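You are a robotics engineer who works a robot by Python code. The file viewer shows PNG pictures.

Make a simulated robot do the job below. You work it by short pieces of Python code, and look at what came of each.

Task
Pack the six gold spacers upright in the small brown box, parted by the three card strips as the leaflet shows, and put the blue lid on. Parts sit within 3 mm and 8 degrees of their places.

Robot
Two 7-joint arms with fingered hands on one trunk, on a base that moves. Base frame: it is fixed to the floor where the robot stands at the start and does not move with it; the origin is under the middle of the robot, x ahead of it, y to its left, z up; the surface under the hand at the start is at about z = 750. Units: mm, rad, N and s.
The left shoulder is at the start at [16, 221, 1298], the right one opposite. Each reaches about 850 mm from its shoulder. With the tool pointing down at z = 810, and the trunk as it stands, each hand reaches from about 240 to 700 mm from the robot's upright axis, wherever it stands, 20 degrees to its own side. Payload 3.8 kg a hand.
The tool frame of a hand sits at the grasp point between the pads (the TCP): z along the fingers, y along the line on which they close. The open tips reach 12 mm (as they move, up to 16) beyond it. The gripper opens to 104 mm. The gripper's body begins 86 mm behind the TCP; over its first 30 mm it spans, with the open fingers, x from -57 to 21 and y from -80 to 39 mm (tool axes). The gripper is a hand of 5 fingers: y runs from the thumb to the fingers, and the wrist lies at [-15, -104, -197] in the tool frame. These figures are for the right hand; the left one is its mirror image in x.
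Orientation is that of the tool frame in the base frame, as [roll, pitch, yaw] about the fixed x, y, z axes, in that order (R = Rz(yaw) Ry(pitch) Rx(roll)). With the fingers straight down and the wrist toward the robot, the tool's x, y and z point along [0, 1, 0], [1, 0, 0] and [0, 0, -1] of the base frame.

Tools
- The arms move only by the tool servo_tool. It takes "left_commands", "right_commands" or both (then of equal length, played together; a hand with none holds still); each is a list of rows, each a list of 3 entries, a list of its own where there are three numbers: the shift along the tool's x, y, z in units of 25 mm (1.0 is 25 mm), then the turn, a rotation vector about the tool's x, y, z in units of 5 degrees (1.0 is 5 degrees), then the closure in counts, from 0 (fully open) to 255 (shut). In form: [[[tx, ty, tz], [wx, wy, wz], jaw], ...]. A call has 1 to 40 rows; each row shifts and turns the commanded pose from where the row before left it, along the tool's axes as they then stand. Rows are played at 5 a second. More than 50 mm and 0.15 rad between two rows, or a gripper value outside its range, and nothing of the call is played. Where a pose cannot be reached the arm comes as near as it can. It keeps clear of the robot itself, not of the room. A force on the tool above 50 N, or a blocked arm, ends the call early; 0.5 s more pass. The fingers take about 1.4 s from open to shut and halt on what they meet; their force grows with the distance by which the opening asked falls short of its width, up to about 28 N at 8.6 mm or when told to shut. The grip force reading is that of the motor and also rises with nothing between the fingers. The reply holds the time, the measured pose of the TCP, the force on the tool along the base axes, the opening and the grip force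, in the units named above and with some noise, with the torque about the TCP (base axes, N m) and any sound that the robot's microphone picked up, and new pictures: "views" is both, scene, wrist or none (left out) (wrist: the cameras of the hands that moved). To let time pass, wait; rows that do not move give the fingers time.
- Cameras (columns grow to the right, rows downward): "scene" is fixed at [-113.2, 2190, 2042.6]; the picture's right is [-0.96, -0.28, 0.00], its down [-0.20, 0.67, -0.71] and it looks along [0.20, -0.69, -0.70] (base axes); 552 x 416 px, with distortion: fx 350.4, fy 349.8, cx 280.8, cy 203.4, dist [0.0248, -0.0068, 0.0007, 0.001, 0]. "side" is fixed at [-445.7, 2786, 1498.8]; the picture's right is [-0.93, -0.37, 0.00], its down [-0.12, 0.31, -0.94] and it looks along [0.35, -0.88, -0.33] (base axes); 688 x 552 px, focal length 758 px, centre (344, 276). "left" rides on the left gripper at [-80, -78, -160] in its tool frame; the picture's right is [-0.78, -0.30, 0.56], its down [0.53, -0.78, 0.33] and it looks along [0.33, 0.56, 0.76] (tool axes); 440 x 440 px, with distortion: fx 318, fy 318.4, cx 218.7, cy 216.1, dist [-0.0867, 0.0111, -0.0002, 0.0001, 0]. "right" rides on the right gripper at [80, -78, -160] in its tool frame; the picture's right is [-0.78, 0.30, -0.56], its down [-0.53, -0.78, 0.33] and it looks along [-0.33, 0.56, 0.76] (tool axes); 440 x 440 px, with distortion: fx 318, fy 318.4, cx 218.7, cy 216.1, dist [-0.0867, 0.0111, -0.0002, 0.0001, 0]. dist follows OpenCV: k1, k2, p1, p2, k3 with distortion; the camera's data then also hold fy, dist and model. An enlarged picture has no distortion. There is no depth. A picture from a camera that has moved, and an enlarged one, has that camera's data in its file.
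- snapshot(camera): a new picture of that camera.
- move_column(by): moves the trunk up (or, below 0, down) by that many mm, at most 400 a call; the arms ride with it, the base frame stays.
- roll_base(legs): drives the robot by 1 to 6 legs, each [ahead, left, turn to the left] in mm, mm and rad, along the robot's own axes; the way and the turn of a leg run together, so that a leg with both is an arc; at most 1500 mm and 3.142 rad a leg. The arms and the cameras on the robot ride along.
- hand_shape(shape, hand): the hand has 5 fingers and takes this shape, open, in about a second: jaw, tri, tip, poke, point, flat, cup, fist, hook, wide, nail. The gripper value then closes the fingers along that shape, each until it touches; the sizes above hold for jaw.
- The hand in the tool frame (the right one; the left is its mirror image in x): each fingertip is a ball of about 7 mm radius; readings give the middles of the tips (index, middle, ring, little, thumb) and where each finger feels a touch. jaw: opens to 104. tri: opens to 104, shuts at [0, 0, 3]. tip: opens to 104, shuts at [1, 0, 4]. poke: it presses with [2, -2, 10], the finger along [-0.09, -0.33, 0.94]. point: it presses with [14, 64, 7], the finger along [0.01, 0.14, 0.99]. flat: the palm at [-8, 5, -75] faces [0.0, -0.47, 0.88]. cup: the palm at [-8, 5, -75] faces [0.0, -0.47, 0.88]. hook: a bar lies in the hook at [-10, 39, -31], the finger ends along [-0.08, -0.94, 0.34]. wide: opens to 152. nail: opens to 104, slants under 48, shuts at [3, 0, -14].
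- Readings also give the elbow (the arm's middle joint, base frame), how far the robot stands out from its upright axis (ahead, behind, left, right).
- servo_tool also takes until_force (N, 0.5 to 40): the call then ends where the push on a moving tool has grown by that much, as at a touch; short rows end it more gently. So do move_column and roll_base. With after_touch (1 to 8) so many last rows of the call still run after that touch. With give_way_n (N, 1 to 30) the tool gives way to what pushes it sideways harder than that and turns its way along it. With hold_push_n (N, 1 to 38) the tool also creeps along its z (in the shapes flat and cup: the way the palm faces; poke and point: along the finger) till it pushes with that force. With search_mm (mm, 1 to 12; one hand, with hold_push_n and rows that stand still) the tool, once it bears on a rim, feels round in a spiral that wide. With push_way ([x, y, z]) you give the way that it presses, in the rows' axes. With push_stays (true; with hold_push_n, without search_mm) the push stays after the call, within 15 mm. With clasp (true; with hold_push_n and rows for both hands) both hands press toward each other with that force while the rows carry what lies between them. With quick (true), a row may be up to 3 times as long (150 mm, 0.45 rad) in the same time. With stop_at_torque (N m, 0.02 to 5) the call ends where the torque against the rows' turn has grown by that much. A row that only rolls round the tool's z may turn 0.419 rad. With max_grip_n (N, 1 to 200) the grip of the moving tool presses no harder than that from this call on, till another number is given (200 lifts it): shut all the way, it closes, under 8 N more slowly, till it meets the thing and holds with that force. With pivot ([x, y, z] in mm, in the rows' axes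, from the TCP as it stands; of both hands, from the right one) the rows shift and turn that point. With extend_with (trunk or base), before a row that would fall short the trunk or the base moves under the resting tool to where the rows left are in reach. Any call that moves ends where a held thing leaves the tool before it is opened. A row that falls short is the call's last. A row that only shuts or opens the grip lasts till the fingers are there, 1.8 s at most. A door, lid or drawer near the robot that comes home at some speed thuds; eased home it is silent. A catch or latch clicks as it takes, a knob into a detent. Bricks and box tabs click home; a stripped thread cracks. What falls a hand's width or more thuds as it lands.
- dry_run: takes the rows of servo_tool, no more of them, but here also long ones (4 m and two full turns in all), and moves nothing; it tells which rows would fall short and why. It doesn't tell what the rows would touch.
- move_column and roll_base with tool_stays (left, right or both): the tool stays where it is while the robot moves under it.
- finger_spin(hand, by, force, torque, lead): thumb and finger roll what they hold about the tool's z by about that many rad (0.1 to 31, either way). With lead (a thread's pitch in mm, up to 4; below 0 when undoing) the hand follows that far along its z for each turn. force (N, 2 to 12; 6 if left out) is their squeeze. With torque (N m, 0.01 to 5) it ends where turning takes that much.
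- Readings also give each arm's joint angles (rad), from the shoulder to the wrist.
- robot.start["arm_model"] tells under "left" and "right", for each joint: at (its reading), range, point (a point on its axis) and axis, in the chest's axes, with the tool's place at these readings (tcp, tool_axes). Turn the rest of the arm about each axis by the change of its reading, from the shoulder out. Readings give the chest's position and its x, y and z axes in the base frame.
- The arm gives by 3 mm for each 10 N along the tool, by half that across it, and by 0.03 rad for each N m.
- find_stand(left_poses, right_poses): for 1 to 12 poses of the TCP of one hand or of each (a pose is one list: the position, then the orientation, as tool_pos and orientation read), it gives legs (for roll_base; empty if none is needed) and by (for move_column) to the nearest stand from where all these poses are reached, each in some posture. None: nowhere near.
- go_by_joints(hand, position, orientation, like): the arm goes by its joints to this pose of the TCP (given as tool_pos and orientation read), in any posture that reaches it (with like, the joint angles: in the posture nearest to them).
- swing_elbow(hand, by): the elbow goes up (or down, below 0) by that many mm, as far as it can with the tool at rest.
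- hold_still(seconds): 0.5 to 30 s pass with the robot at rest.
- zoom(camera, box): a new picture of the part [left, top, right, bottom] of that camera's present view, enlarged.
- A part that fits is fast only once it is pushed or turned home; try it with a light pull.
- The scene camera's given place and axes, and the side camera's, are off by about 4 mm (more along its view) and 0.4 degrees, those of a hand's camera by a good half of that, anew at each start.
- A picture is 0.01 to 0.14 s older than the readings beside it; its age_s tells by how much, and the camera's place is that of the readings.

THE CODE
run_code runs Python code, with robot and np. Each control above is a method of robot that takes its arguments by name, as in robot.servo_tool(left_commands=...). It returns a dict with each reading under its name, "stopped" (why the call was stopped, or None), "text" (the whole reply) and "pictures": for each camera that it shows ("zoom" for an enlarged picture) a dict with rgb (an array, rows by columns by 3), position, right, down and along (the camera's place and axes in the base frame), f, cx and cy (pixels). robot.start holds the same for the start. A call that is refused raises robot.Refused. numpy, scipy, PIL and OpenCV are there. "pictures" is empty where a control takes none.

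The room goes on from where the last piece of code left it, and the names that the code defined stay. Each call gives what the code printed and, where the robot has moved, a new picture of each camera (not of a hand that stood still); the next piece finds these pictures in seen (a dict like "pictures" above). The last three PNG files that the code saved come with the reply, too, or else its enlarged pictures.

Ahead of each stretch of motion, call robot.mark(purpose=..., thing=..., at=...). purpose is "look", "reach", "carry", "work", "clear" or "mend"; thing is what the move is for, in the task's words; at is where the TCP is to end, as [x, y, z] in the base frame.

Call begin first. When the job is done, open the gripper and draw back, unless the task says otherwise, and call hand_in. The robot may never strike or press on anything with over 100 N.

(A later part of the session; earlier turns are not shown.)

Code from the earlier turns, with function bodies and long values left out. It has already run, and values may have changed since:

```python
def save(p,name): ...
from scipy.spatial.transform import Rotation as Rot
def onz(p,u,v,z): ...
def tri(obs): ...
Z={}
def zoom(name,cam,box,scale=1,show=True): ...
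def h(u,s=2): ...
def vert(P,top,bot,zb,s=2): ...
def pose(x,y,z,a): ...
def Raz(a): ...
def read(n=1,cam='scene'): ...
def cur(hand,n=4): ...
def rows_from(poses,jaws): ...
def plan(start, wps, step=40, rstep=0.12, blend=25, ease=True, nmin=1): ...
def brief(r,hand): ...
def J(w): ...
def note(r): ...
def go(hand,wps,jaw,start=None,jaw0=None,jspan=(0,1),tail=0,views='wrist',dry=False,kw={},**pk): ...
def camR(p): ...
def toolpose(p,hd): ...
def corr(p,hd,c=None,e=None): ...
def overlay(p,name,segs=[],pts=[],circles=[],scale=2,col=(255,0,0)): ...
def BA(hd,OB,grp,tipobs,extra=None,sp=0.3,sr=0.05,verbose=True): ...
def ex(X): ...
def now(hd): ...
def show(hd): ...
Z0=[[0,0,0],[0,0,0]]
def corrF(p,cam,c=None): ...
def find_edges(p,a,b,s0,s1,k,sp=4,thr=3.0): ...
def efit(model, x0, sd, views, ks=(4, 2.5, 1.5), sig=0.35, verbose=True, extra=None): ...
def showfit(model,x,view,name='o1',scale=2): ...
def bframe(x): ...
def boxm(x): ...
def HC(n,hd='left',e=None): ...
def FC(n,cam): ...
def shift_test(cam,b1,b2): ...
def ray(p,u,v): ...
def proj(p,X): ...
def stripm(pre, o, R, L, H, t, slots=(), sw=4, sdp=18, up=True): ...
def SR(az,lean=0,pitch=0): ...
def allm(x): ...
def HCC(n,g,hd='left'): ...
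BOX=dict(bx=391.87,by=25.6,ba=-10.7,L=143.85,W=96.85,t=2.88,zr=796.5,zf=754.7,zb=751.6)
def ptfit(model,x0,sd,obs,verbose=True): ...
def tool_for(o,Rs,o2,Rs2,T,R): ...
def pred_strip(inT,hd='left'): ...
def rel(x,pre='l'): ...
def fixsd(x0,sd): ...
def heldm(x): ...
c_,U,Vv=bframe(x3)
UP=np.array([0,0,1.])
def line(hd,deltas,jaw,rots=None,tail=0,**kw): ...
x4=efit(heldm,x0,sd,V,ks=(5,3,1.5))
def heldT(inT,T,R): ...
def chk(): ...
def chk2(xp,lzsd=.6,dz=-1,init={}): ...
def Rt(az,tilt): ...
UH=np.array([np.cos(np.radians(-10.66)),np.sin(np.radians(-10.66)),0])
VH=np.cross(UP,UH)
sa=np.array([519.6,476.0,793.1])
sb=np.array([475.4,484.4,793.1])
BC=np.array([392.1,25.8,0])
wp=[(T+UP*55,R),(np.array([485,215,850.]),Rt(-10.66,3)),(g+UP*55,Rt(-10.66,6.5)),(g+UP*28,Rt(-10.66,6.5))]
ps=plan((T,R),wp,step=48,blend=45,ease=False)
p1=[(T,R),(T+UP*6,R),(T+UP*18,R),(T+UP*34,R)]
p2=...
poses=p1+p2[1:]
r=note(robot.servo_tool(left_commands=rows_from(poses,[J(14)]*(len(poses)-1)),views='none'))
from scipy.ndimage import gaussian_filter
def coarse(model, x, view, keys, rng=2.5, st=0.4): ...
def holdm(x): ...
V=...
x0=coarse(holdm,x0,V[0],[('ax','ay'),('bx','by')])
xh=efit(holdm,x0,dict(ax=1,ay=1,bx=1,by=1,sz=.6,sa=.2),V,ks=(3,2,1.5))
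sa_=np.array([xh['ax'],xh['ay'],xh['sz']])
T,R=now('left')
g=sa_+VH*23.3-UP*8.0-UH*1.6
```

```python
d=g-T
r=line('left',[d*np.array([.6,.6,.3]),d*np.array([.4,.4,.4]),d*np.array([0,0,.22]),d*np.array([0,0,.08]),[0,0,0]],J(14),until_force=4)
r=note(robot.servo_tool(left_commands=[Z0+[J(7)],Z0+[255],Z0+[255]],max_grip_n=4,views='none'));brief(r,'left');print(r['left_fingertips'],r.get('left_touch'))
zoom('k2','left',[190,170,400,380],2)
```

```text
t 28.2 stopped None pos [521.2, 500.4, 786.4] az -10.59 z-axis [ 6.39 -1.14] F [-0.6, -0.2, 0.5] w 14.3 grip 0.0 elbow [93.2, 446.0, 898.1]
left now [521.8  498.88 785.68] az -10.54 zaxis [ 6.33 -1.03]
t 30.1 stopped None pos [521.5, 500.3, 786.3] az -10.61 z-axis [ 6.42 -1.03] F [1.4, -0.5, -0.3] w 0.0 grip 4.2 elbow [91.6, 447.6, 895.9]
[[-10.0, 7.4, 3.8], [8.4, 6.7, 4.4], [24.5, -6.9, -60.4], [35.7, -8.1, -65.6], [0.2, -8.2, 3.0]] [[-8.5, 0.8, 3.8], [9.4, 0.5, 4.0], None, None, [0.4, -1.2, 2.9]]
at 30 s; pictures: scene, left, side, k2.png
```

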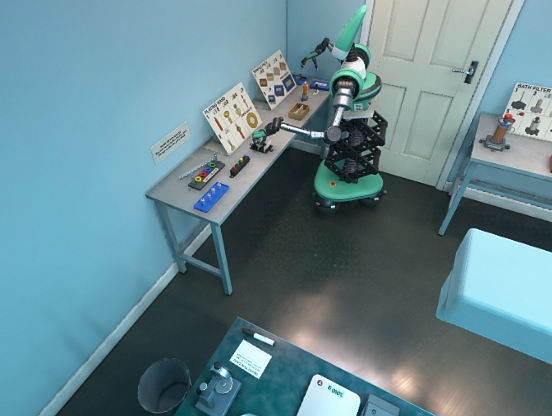

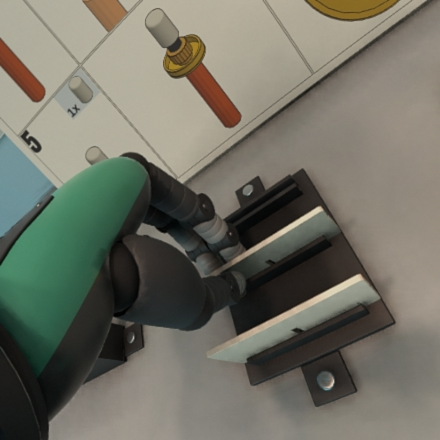

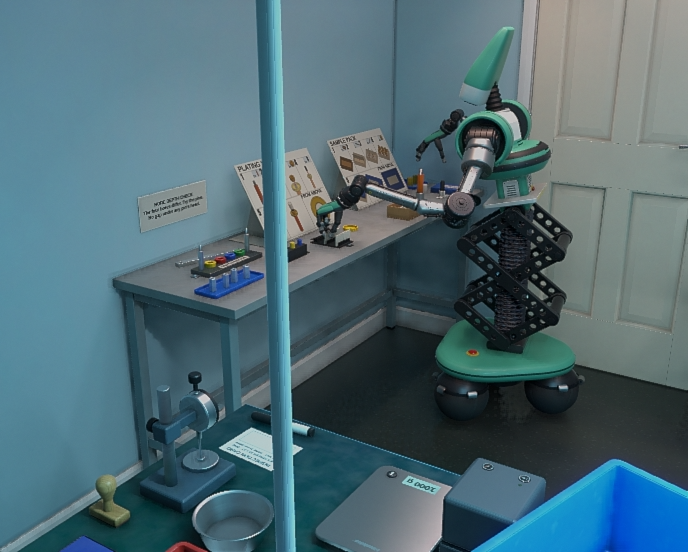

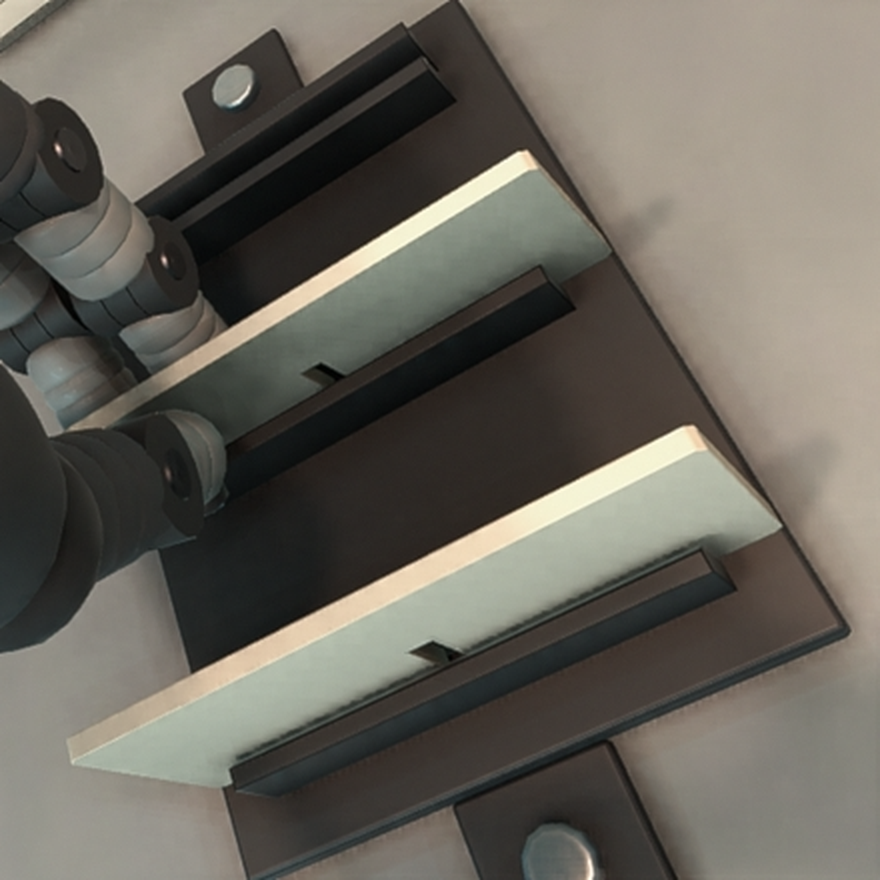

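```python
pl=BC+U*23.0+Vv*(-23.5)+UP*785
robot.mark(purpose='carry',thing='first short card strip',at=pl.round(1).tolist())
T,R=now('left')
p1=[(T,R),(T+UP*5,R),(T+UP*15,R),(T+UP*30,R)]
p2=plan(p1[-1],[(T+UP*70,R),(np.array([480,230,856.]),Rt(-58,5)),(pl+UP*66,Rt(-100.7,4)),(pl+UP*56,Rt(-100.7,4))],step=42,rstep=0.14,blend=40)
poses=p1+p2[1:];rows=rows_from(poses,[255]*(len(poses)-1))
d=robot.dry_run(left_commands=rows);print(len(rows),d['text'])
if d['text'].startswith('every row'):
    r=note(robot.servo_tool(left_commands=rows,views='none'));brief(r,'left');show('left');print(r['left_fingertips'],r.get('left_touch'))
    zoom('m1','left',[160,160,440,440],2)
    zoom('m1S','side',[380,170,440,225])
    zoom('m1C','scene',[285,88,315,122])
```

```text
19 every row is in reach
left fingertips at the last pose, as now bent (base frame): [[399.0, -7.0, 839.0], [417.0, -11.0, 839.0], [436.0, 4.0, 902.0], [447.0, 4.0, 908.0], [411.0, 6.0, 839.0]]
t 34.5 stopped None pos [412.1, -4.6, 840.5] az -100.74 z-axis [-0.35 -3.99] F [0.1, 0.7, 0.4] w 0.5 grip 4.1 elbow [251.4, 324.2, 876.8]
left now [412.25  -2.78 840.75] az -100.80 zaxis [-0.49 -4.08]
[[-8.9, 5.5, 4.4], [8.4, 6.7, 4.4], [25.6, -6.0, -61.8], [35.6, -6.0, -66.6], [0.2, -8.2, 3.0]] [[-8.6, 0.6, 3.1], [8.8, 1.2, 4.4], None, None, [-0.7, -2.3, 3.6]]
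at 34 s; pictures: scene, left, side, m1.png, m1S.png, m1C.png
```

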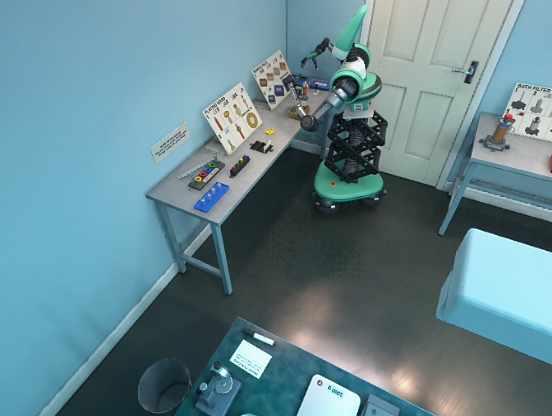

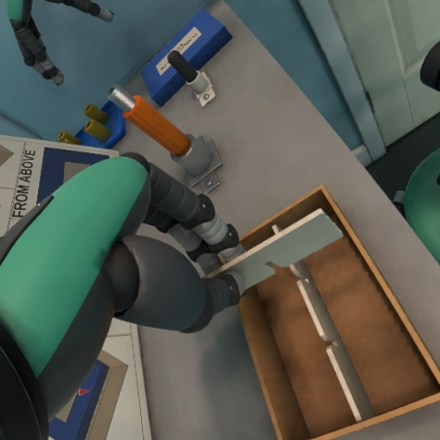

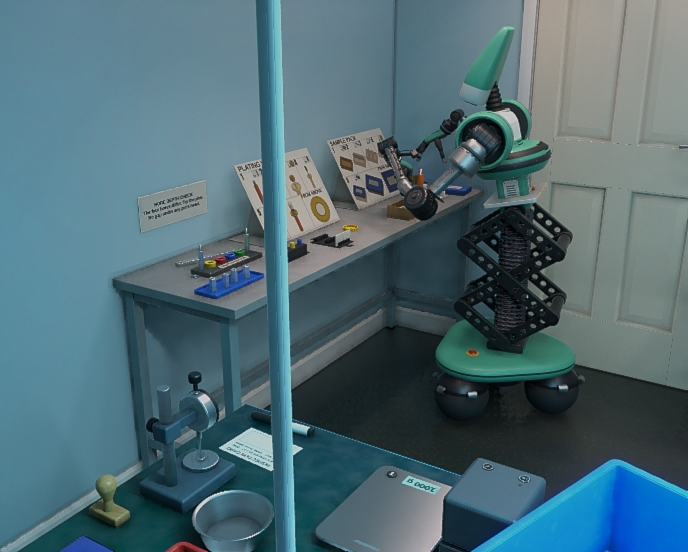

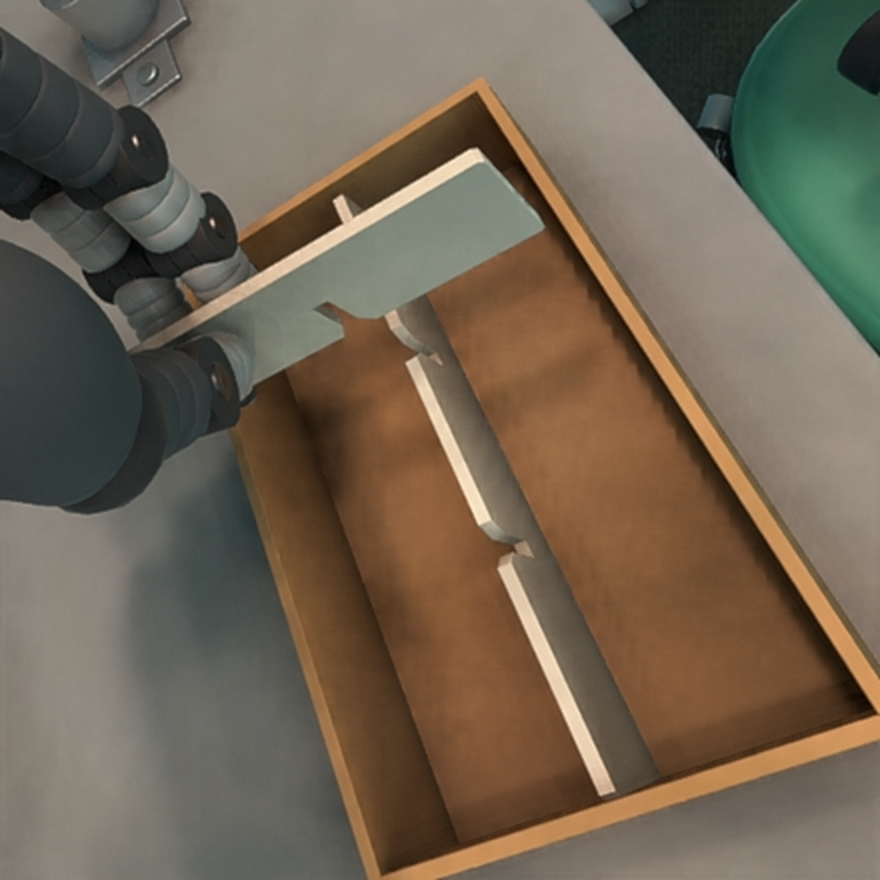

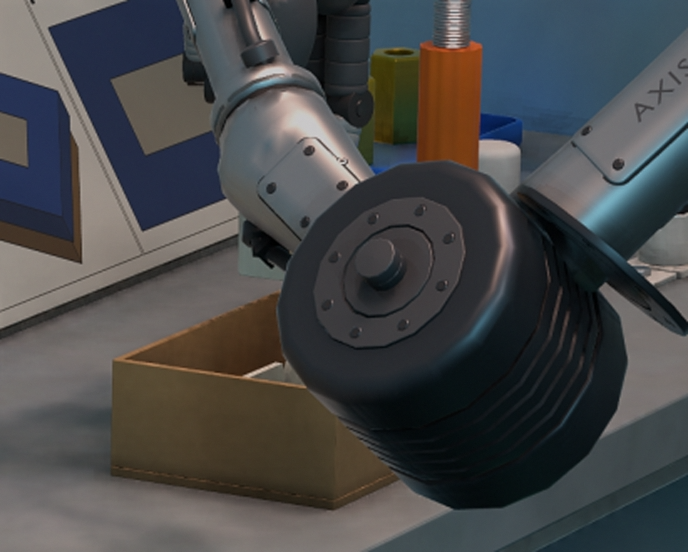

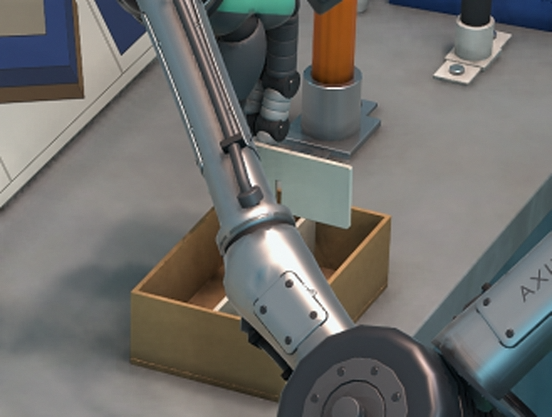

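```python
def fullm(x):
    y=dict(x,zf=x['zr']-41.8,zb=x['zr']-45);M=boxm(y);c,u,v=bframe(x)
    M.update(stripm('l',c+u*x['lu']+v*x['lv']+UP*(x['zr']-41.8+38),SR(x['ba']+x['lda'],x.get('ll',0)),136,38,3.05,(-23.5,23.5),3.9,19.5))
    if 'ax' in x: M.update(stripm('a',np.array([x['ax'],x['ay'],x['az']]),SR(x['aa'],x['al'],x['ap']),89.1,38,3.05,(0,),3.9,19.5,up=False))
    if 'pu' in x: M.update(stripm('p',c+u*x['pu']+v*x['pv']+UP*(x['zr']-41.8+38+x.get('pz',0)),SR(x['ba']-90+x['pda'],x.get('pl',0),x.get('pp',0)),89.1,38,3.05))
    if 'qu' in x: M.update(stripm('q',c+u*x['qu']+v*x['qv']+UP*(x['zr']-41.8+38+x.get('qz',0)),SR(x['ba']-90+x['qda'],x.get('ql',0),x.get('qp',0)),89.1,38,3.05))
    return M
def rela(x):
    c,u,v=bframe(x);o=np.array([x['ax'],x['ay'],x['az']]);Rs=SR(x['aa'],x['al'],x['ap']);b=o+Rs@[0,0,-38]
    print('cross top u,v',np.array([(o-c)@u,(o-c)@v]),'bottom u,v',np.array([(b-c)@u,(b-c)@v]),'bottom over floor %.2f'%(b[2]-x['zr']+41.8),'yaw %.2f lean %.2f pitch %.2f'%(x['aa']-x['ba']+90,x['al'],x['ap']),'| long u %.2f v %.2f yaw %.2f'%(x['lu'],x['lv'],x['lda']))
zoom('m1b','left',[205,185,365,345],2)
T,R=now('left');o=T+R.apply([-23.3,0.3,-7.4])
x0=dict(BOX,bx=392.1,by=25.8,lu=-.66,lv=-.1,lda=-.4,ax=o[0],ay=o[1],az=o[2],aa=-100.7,al=0,ap=0)
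sd=dict(bx=1.5,by=1.5,ba=.15,zr=.8,lu=.5,lv=.7,lda=.4,ax=2,ay=2,az=1.5,aa=2,al=4,ap=2);fixsd(x0,sd)
for i in range(6): x0['scene%d'%i]=x4['scene%d'%i];sd['side%d'%i]=0
cH=HC('m1');cC=FC('m1C','scene')
x1=ptfit(fullm,x0,sd,[(cH,'oN',0,483,77,2),(cH,'iF',1,382,876,2),(cH,'atN',0,488,160,2),(cH,'abN',0,546,227,2),(cH,'as0BN',0,329,301,2),(cH,'as0BN',1,313,310,2),(cH,'ltL',.5,607,796,2),(cH,'ltR',.5,337,197,2),
(cC,'atN',0,351,168,1),(cC,'abN',0,350,230,1),(cC,'oR',0,391,214,1),(cC,'oL',1,131,291,1)])
rela(x1)
BE=[('oR',.03,.5),('iR',.03,.5),('oN',.03,.95),('iN',.03,.95),('oL',.03,.97),('iL',.03,.97),('oF',.5,.97),('fF',.3,.9),('ltF',.39,.6),('ltN',.39,.6),('ltF',.72,.97),('ltN',.72,.97),('ltL',.3,.7),('lbN',.3,.85),('ltR',.3,.7)]
AE=[('atF',.03,.55),('atN',.03,.7),('abN',.03,.4),('abN',.58,.72),('aRF',.3,.9),('as0LN',.1,.6),('as0BN',.3,.7)]
V=[('m1',cH,BE),('m1b',HC('m1b'),AE+[('oR',.03,.5),('iR',.03,.5),('oN',.03,.5),('iN',.03,.5),('ltF',.39,.6),('ltN',.39,.6),('ls0LN',.1,.6)]),
('m1C',cC,[('atF',.03,.5),('aRN',.1,.9),('abN',.03,.35),('vFL',.1,.9),('vNR',.1,.9),('oF',.3,.97),('oR',.03,.2),('iL',.55,.95),('iN',.05,.5),('oL',.55,.95)])]
x2=efit(fullm,x1,sd,V,ks=(3,2,1.5));rela(x2)
showfit(fullm,x2,V[0],'o1');showfit(fullm,x2,V[1],'o2')
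```

```text
{'bx': 393.13, 'by': 27.13, 'ba': -10.7, 'zr': 796.26, 'lu': -0.44, 'lv': 0.25, 'lda': -0.64, 'ax': 390.08, 'ay': 3.86, 'az': 848.56, 'aa': -101.93, 'al': -1.97, 'ap': 0.06, 'scene0': -3.86, 'scene1': -1.27, 'scene2': -2.79, 'scene3': 0.06, 'scene4': -0.29, 'scene5': -0.01} [-0.6 -0.1  0.1  0.1 -0.6 -0.1  0.   0.1  0.4 -0.2  0.6 -0.3  0.4 -0.1 -0.5 -0.6  0.3  0.8 -0.9 -0.8  0.6  1.  -0.5 -0.6]
cross top u,v [  1.33 -23.43] bottom u,v [  1.34 -24.74] bottom over floor 56.12 yaw -1.22 lean -1.97 pitch 0.06 | long u -0.44 v 0.25 yaw -0.64
bx 393.08(0.02)  by 27.01(0.03)  ba -10.73(0.03)  zr 796.70(0.05)  lu -0.68(0.03)  lv 0.84(0.11)  lda -0.65(0.05)  ax 390.41(0.04)  ay 3.68(0.08)  az 849.50(0.13)  aa -102.43(0.09)  al -1.27(0.06)  ap -0.55(0.14)  scene0 -3.73(0.70)  scene1 -1.18(0.83)  scene2 -1.91(0.74)  scene3 0.06(0.01)  scene4 -0.30(0.02)  scene5 0.07(0.03)
m1/oR n22 0.03~0.04  m1/iR n21 -0.01~0.02  m1/oN n87 0.01~0.06  m1/iN n83 -0.19~0.04  m1/oL n51 -0.01~0.06  m1/iL n60 0.03~0.04  m1/oF n45 0.03~0.03  m1/fF n44 -0.18~0.08  m1/ltF n16 -0.04~0.02  m1/ltN n16 -0.01~0.02  m1/ltF n26 -0.01~0.01  m1/ltN n26 0.05~0.02  m1/ltL n2 1.24~0.03  m1/lbN n42 -0.09~0.05  m1/ltR n2 0.34~0.04  m1b/atF n56 -0.02~0.04  m1b/atN n71 0.05~0.05  m1b/abN n36 -0.03~0.04  m1b/abN n11 0.04~0.05  m1b/aRF n13 -0.05~0.02  m1b/as0LN n5 -0.00~0.03  m1b/as0BN n2 -0.17~0.13  m1b/oR n41 0.12~0.05  m1b/iR n39 -0.11~0.03  m1b/oN n53 0.17~0.05  m1b/iN n55 -0.09~0.06  m1b/ltF n30 0.03~0.03  m1b/ltN n30 -0.08~0.02  m1b/ls0LN n4 -0.28~0.13  m1C/atF n17 0.00~0.05  m1C/aRN n12 0.40~0.08  m1C/abN n11 0.04~0.09  m1C/vFL n14 -0.67~0.17  m1C/vNR n14 0.00~0.22  m1C/oF n26 0.22~0.09  m1C/oR n6 -0.53~0.03  m1C/iL n15 0.01~0.04  m1C/iN n16 -0.08~0.04  m1C/oL n16 0.14~0.08
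cross top u,v [  1.72 -23.42] bottom u,v [  1.33 -24.25] bottom over floor 56.61 yaw -1.70 lean -1.27 pitch -0.55 | long u -0.68 v 0.84 yaw -0.65
at 34 s; pictures: m1b.png, o1.png, o2.png
```

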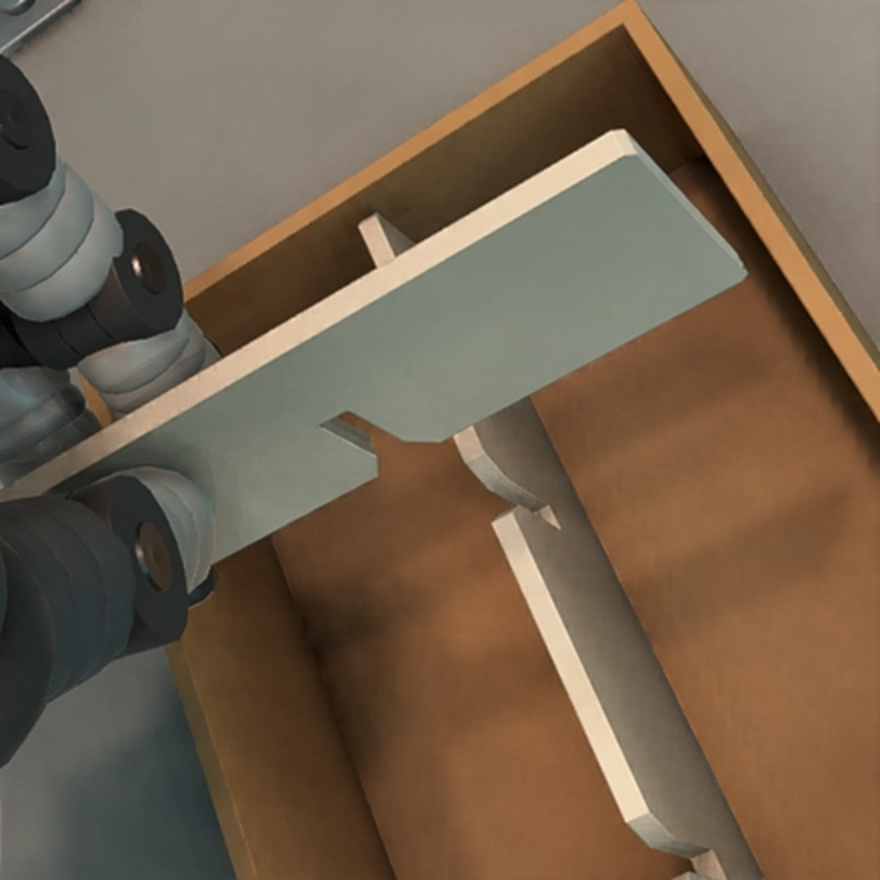

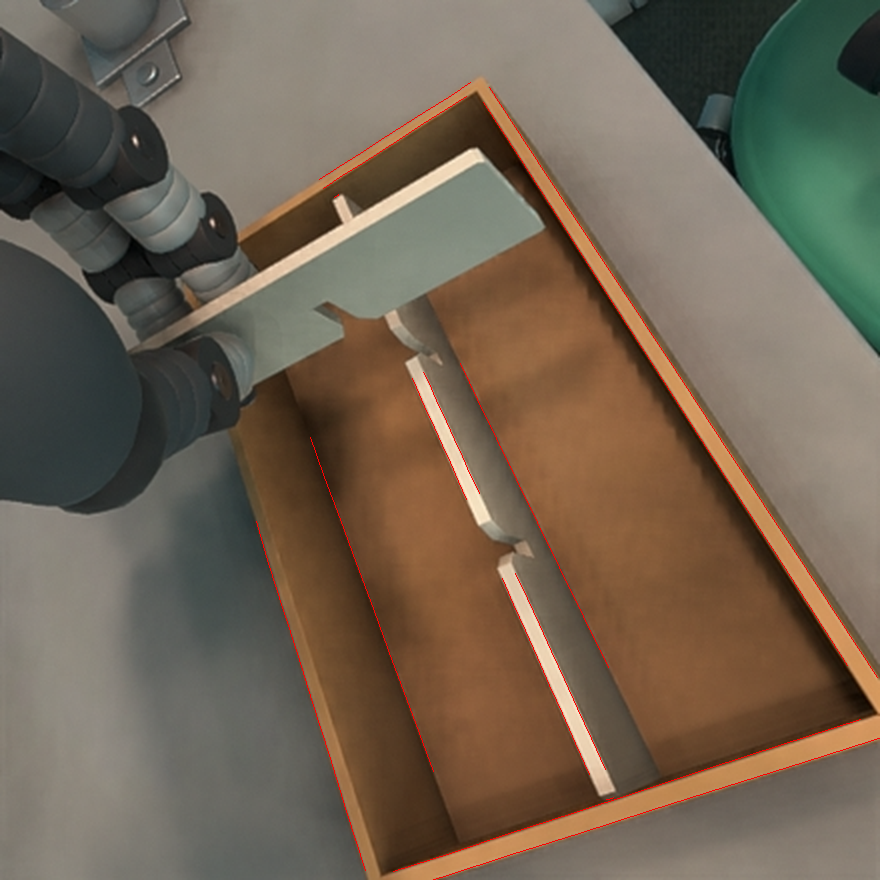

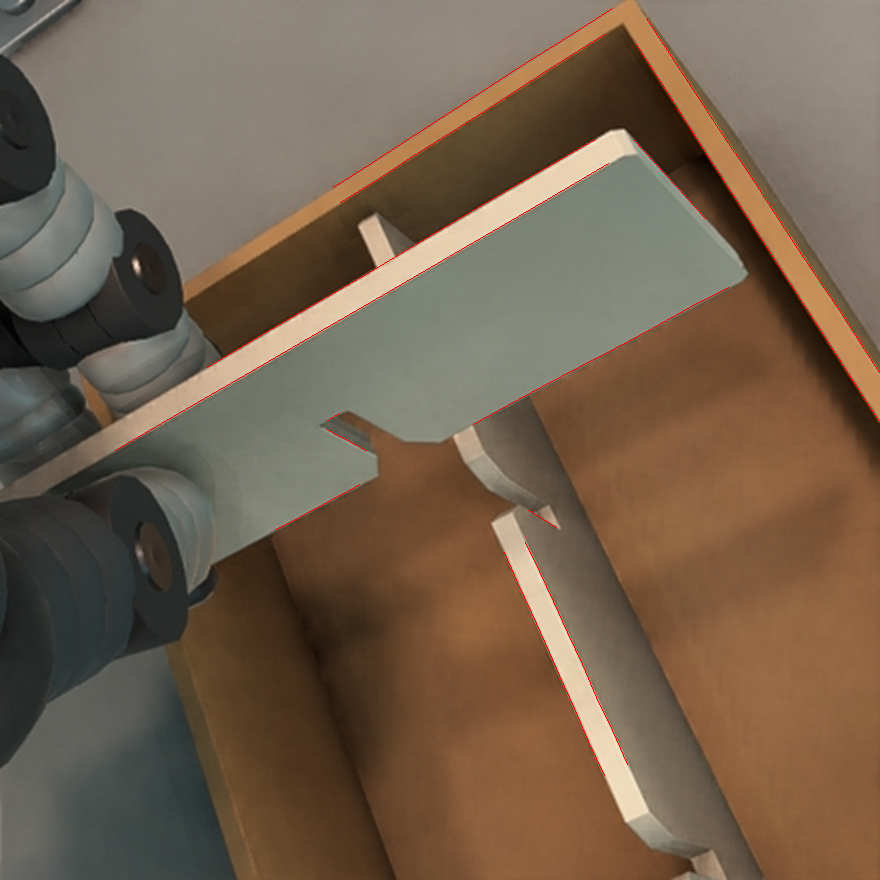

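```python
zoom('m1c','left',[275,250,355,370],2)
def uv(x,X):
    c,u,v=bframe(x);return np.array([(X-c)@u,(X-c)@v,X[2]-x['zr']+41.8])
zt=x2['zr']-3.8
P=corr(Z['m1b'],'left')
for q in [(455,437),(492,522),(511,511),(627,823),(647,812),(358,222),(377,212)]: print(q,uv(x2,onz(P,h(q[0]),h(q[1]),zt)))
P=corr(Z['m1'],'left')
for q in [(478,526),(491,519),(498,569),(511,562),(600,798),(615,793)]: print(q,uv(x2,onz(P,h(q[0]),h(q[1]),zt)))
```

```text
(455, 437) [  0.2  -30.95  38.  ]
(492, 522) [  0.48 -18.43  38.  ]
(511, 511) [ -2.35 -18.52  38.  ]
(627, 823) [ 0.89 19.97 38.  ]
(647, 812) [-1.74 19.8  38.  ]
(358, 222) [ -0.13 -67.18  38.  ]
(377, 212) [ -3.27 -66.9   38.  ]
(478, 526) [ 1.13 20.01 38.  ]
(491, 519) [-2.   19.83 38.  ]
(498, 569) [ 1.09 28.82 38.  ]
(511, 562) [-1.96 28.6  38.  ]
(600, 798) [ 1.62 68.31 38.  ]
(615, 793) [-1.21 68.3  38.  ]
at 34 s; pictures: m1c.png
```

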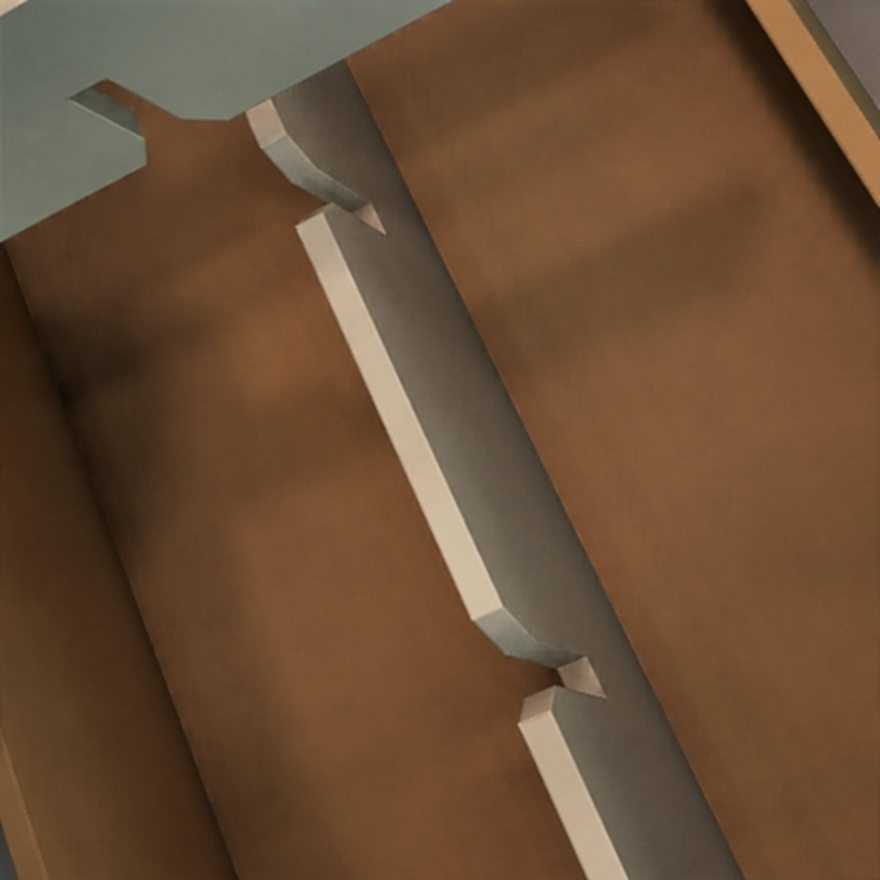

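```python
def cross_target(x,u_,v_,zb,yaw=0):
    T,R=now('left');c,u,v=bframe(x)
    o=np.array([x['ax'],x['ay'],x['az']]);Rs=Rot.from_matrix(SR(x['aa'],x['al'],x['ap']))
    return tool_for(o,Rs,c+u*u_+v*v_+UP*(x['zr']-41.8+zb+38),Rot.from_matrix(SR(x['ba']-90+yaw)),T,R)
def inTool(x):
    T,R=now('left');return R.inv().apply(np.array([x['ax'],x['ay'],x['az']])-T),R.inv()*Rot.from_matrix(SR(x['aa'],x['al'],x['ap']))
def preda(x,iT):
    q=pred_strip(iT);return dict(x,ax=q['lx'],ay=q['ly'],az=q['lz'],aa=q['la'],al=q['ll'],ap=q['lp'])
x2['lv']=0.7
iA=inTool(x2);print(iA[0])
tgt=cross_target(x2,-0.3,-22.8,45,-0.3)
r=go('left',[tgt],255,step=6,rstep=0.02,tail=1,views='none');show('left')
def look_cross(xp,iT,BE,AE,CE,box1=[150,130,440,420],box2=[200,170,370,340],tight=True,ks=(3,2,1.5)):
    zoom('n1','left',box1,2,show=False);zoom('n1b','left',box2,2,show=False);zoom('n1C','scene',[285,88,315,122],show=False)
    x0=preda(xp,iT)
    V=[('n1',HC('n1'),BE),('n1b',HC('n1b'),AE)]+([('n1C',FC('n1C','scene'),CE)] if CE else [])
    x0=coarse(fullm,x0,V[0],[('bx','by')])
    sd=dict(bx=1,by=1,ba=.1,zr=.8,lu=.3,lv=.05,lda=.3,ll=.3,ax=.3,ay=.3,az=.15 if tight else 1,aa=.4,al=.6,ap=.4);x0.setdefault('ll',0)
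    if CE:
        for i in range(6): sd['scene%d'%i]=[1,1,1,.02,.02,.04][i]
    x=efit(fullm,x0,sd,V,ks=ks);rela(x);showfit(fullm,x,V[0],'o1');showfit(fullm,x,V[1],'o2')
    if CE: showfit(fullm,x,V[2],'o3',1)
    return x
BE=[('oR',.03,.5),('iR',.03,.5),('oN',.03,.95),('iN',.5,.95),('oL',.03,.97),('iL',.03,.97),('oF',.5,.97),('fF',.3,.9),('ltF',.39,.6),('ltN',.39,.6),('ltF',.72,.97),('ltN',.72,.97),('lbN',.3,.85)]
AE2=AE+[('oR',.03,.5),('iR',.03,.5),('oN',.03,.5),('ltF',.39,.6),('ltN',.39,.6)]
CE=[('atF',.03,.4),('aRN',.1,.9),('abN',.03,.25),('vFL',.1,.9),('vNR',.1,.9),('oF',.4,.97),('iL',.55,.95),('iN',.05,.5),('oL',.55,.95)]
x3=look_cross(x2,iA,BE,AE2,CE,box1=[150,150,440,440])
```

```text
[-22.62  -1.62  -9.  ]
t 35.4 stopped None pos [409.3, -0.1, 829.6] az -99.38 z-axis [ 0.43 -2.66] F [-0.1, -0.5, 0.1] w 0.5 grip 4.1 elbow [243.9, 329.6, 871.7]
left now [409.06   1.3  829.37] az -99.36 zaxis [ 0.19 -2.74]
bx 392.31(0.02)  by 27.64(0.03)  ba -10.68(0.03)  zr 796.18(0.05)  lu -0.67(0.03)  lv 0.70(0.05)  lda -0.61(0.06)  ax 386.97(0.05)  ay 6.94(0.06)  az 837.90(0.10)  aa -100.92(0.08)  al 0.21(0.06)  ap -0.13(0.14)  scene0 -4.16(0.70)  scene1 -0.15(0.83)  scene2 -1.83(0.73)  scene3 0.06(0.01)  scene4 -0.30(0.02)  scene5 0.08(0.03)  ll 0.08(0.11)
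n1/oR n22 0.02~0.05  n1/iR n20 -0.03~0.03  n1/oN n86 0.02~0.05  n1/iN n48 -0.14~0.03  n1/oL n58 0.01~0.04  n1/iL n59 0.01~0.03  n1/oF n44 0.14~0.04  n1/fF n40 -0.00~0.08  n1/ltF n16 0.01~0.02  n1/ltN n16 0.05~0.01  n1/ltF n25 -0.01~0.01  n1/ltN n26 0.03~0.01  n1/lbN n41 0.01~0.03  n1b/atF n53 -0.09~0.04  n1b/atN n67 0.06~0.07  n1b/abN n34 -0.01~0.04  n1b/abN n11 -0.02~0.02  n1b/aRF n12 -0.05~0.10  n1b/as0LN n5 0.01~0.02  n1b/as0BN n2 -0.11~0.09  n1b/oR n39 0.18~0.09  n1b/iR n37 -0.04~0.05  n1b/oN n62 -0.01~0.03  n1b/ltF n29 0.02~0.02  n1b/ltN n29 -0.08~0.02  n1C/atF n13 0.11~0.05  n1C/aRN n12 0.60~0.38  n1C/abN n8 0.06~0.04  n1C/vFL n14 -0.54~0.16  n1C/vNR n14 -0.08~0.20  n1C/oF n22 0.06~0.06  n1C/iL n15 -0.15~0.04  n1C/iN n16 -0.12~0.03  n1C/oL n16 -0.02~0.08
cross top u,v [ -1.41 -21.33] bottom u,v [ -1.5  -21.19] bottom over floor 45.52 yaw -0.23 lean 0.21 pitch -0.13 | long u -0.67 v 0.70 yaw -0.61
at 35 s; pictures: scene, left, side, o1.png, o2.png, o3.png
```

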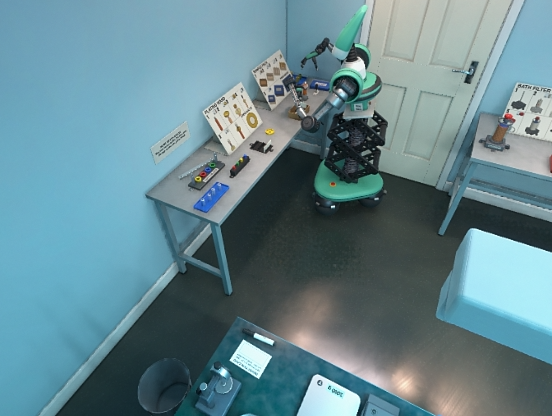

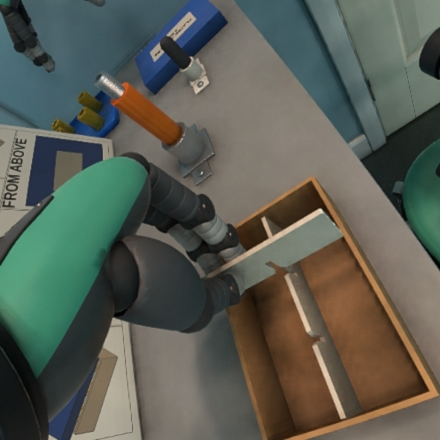

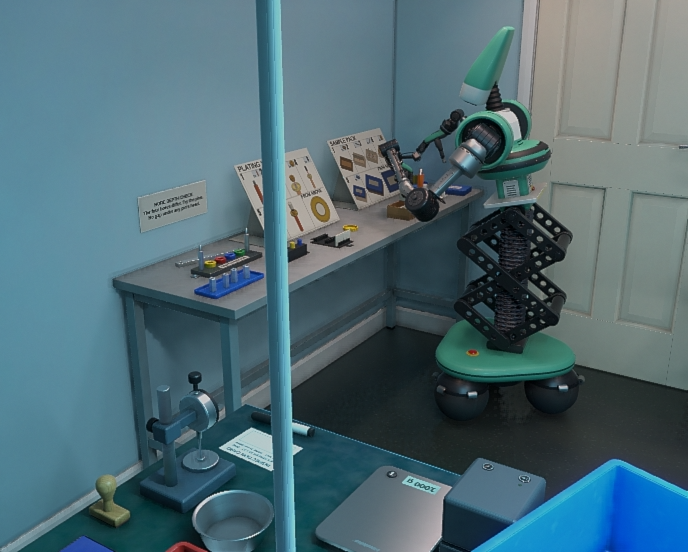

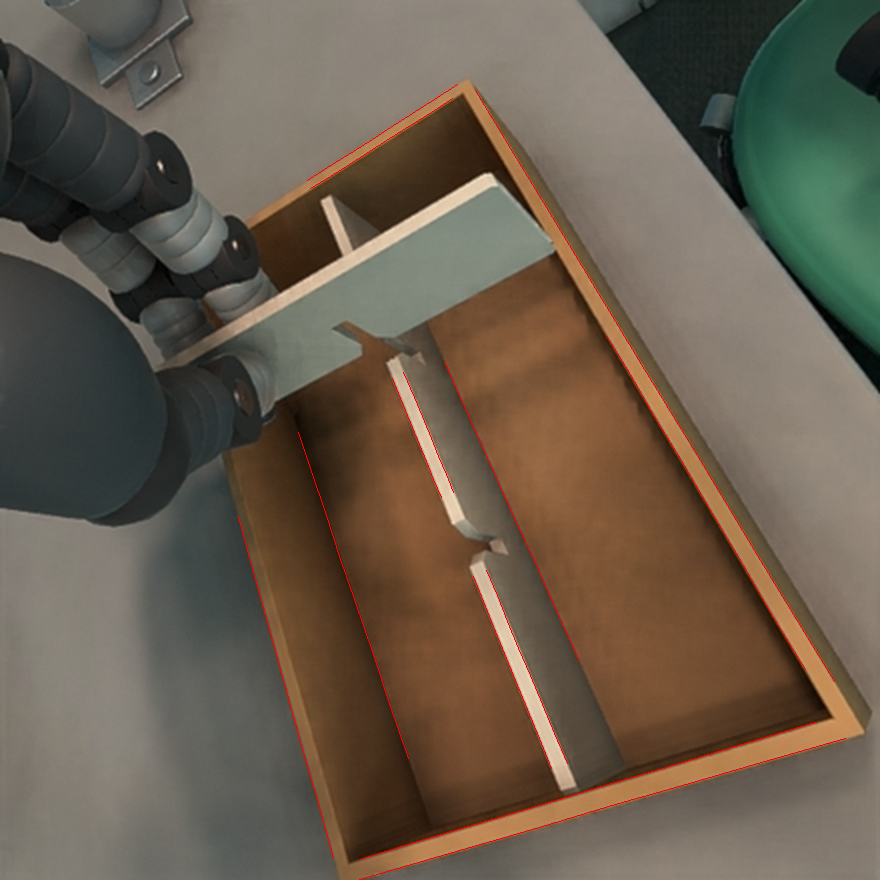

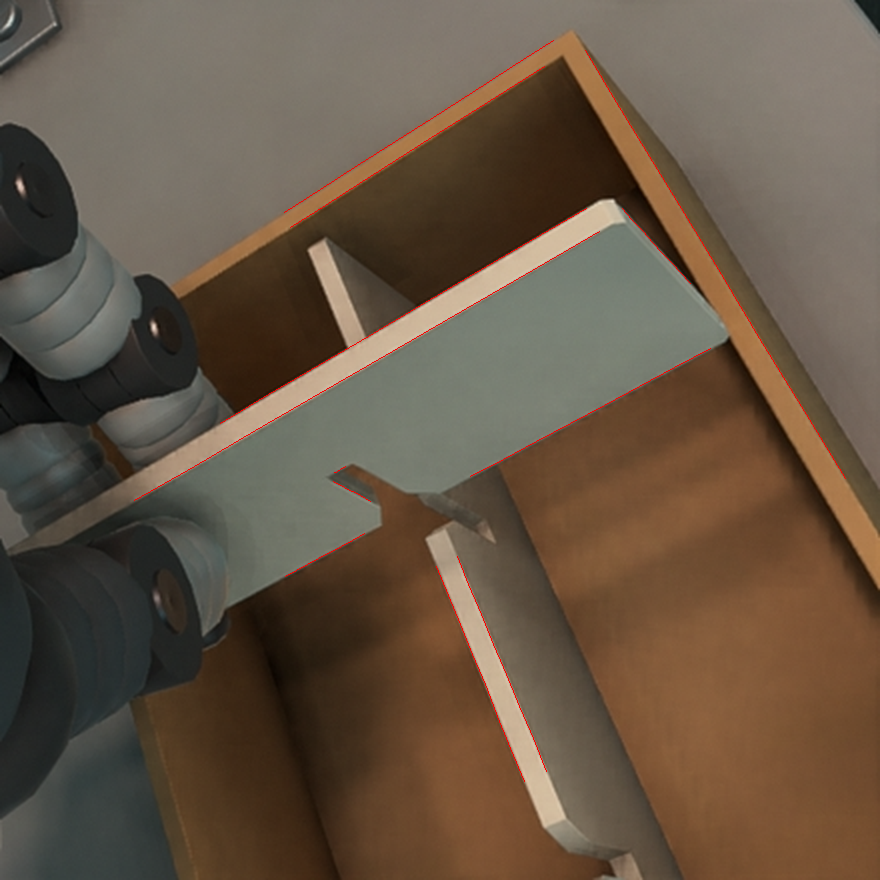

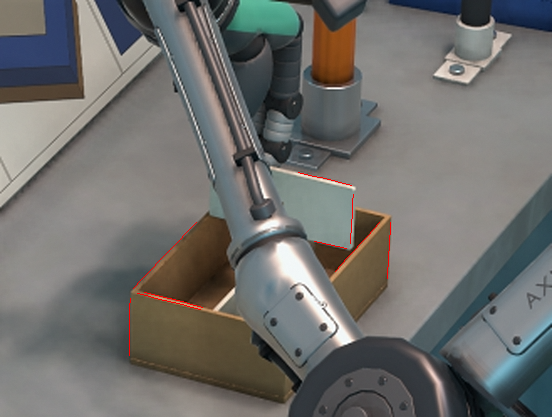

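```python
def step_cross(x,u_,v_,zb,yaw=-0.3,step=5,**kw):
    tgt=cross_target(x,u_,v_,zb,yaw)
    r=go('left',[tgt],255,step=step,rstep=0.02,nmin=2,tail=1,views='none',**kw);return r
iA=inTool(x3);print(iA[0])
step_cross(x3,-0.35,-22.75,43.3)
x4c=look_cross(x3,iA,BE,AE2,CE,box1=[150,150,440,440])
```

```text
[-22.62  -1.57  -8.86]
t 36.1 stopped None pos [409.8, -1.2, 829.7] az -99.50 z-axis [ 0.4  -3.18] F [0.0, 0.2, -0.4] w 0.5 grip 3.9 elbow [243.4, 329.9, 874.5]
bx 392.30(0.02)  by 26.80(0.03)  ba -10.76(0.03)  zr 795.36(0.05)  lu -0.66(0.03)  lv 0.70(0.05)  lda -0.62(0.06)  ax 387.61(0.04)  ay 4.87(0.06)  az 834.86(0.10)  aa -101.02(0.08)  al -0.22(0.06)  ap 0.10(0.13)  scene0 -4.16(0.70)  scene1 0.42(0.82)  scene2 -1.66(0.73)  scene3 0.05(0.01)  scene4 -0.30(0.02)  scene5 0.12(0.03)  ll 0.02(0.11)
n1/oR n22 0.02~0.03  n1/iR n21 -0.05~0.02  n1/oN n88 0.05~0.05  n1/iN n49 -0.11~0.03  n1/oL n54 -0.03~0.05  n1/iL n60 0.02~0.03  n1/oF n45 0.00~0.03  n1/fF n39 -0.18~0.06  n1/ltF n16 0.02~0.01  n1/ltN n16 0.05~0.01  n1/ltF n26 -0.02~0.02  n1/ltN n26 0.04~0.01  n1/lbN n41 -0.02~0.06  n1b/atF n52 -0.04~0.05  n1b/atN n67 0.06~0.05  n1b/abN n34 -0.02~0.03  n1b/abN n11 -0.01~0.02  n1b/aRF n12 -0.07~0.03  n1b/as0LN n5 -0.03~0.02  n1b/as0BN n2 -0.11~0.08  n1b/oR n40 0.16~0.04  n1b/iR n38 -0.08~0.03  n1b/oN n63 0.04~0.03  n1b/ltF n29 0.03~0.03  n1b/ltN n29 -0.08~0.02  n1C/atF n13 -0.00~0.03  n1C/aRN n12 0.34~0.28  n1C/abN n8 0.00~0.06  n1C/vFL n14 -0.44~0.17  n1C/vNR n14 -0.04~0.23  n1C/oF n22 0.02~0.08  n1C/iL n15 -0.05~0.04  n1C/iN n16 -0.08~0.05  n1C/oL n16 0.09~0.05
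cross top u,v [ -0.51 -22.42] bottom u,v [ -0.44 -22.57] bottom over floor 43.30 yaw -0.26 lean -0.22 pitch 0.10 | long u -0.66 v 0.70 yaw -0.62
at 36 s; pictures: scene, side, o1.png, o2.png, o3.png
```

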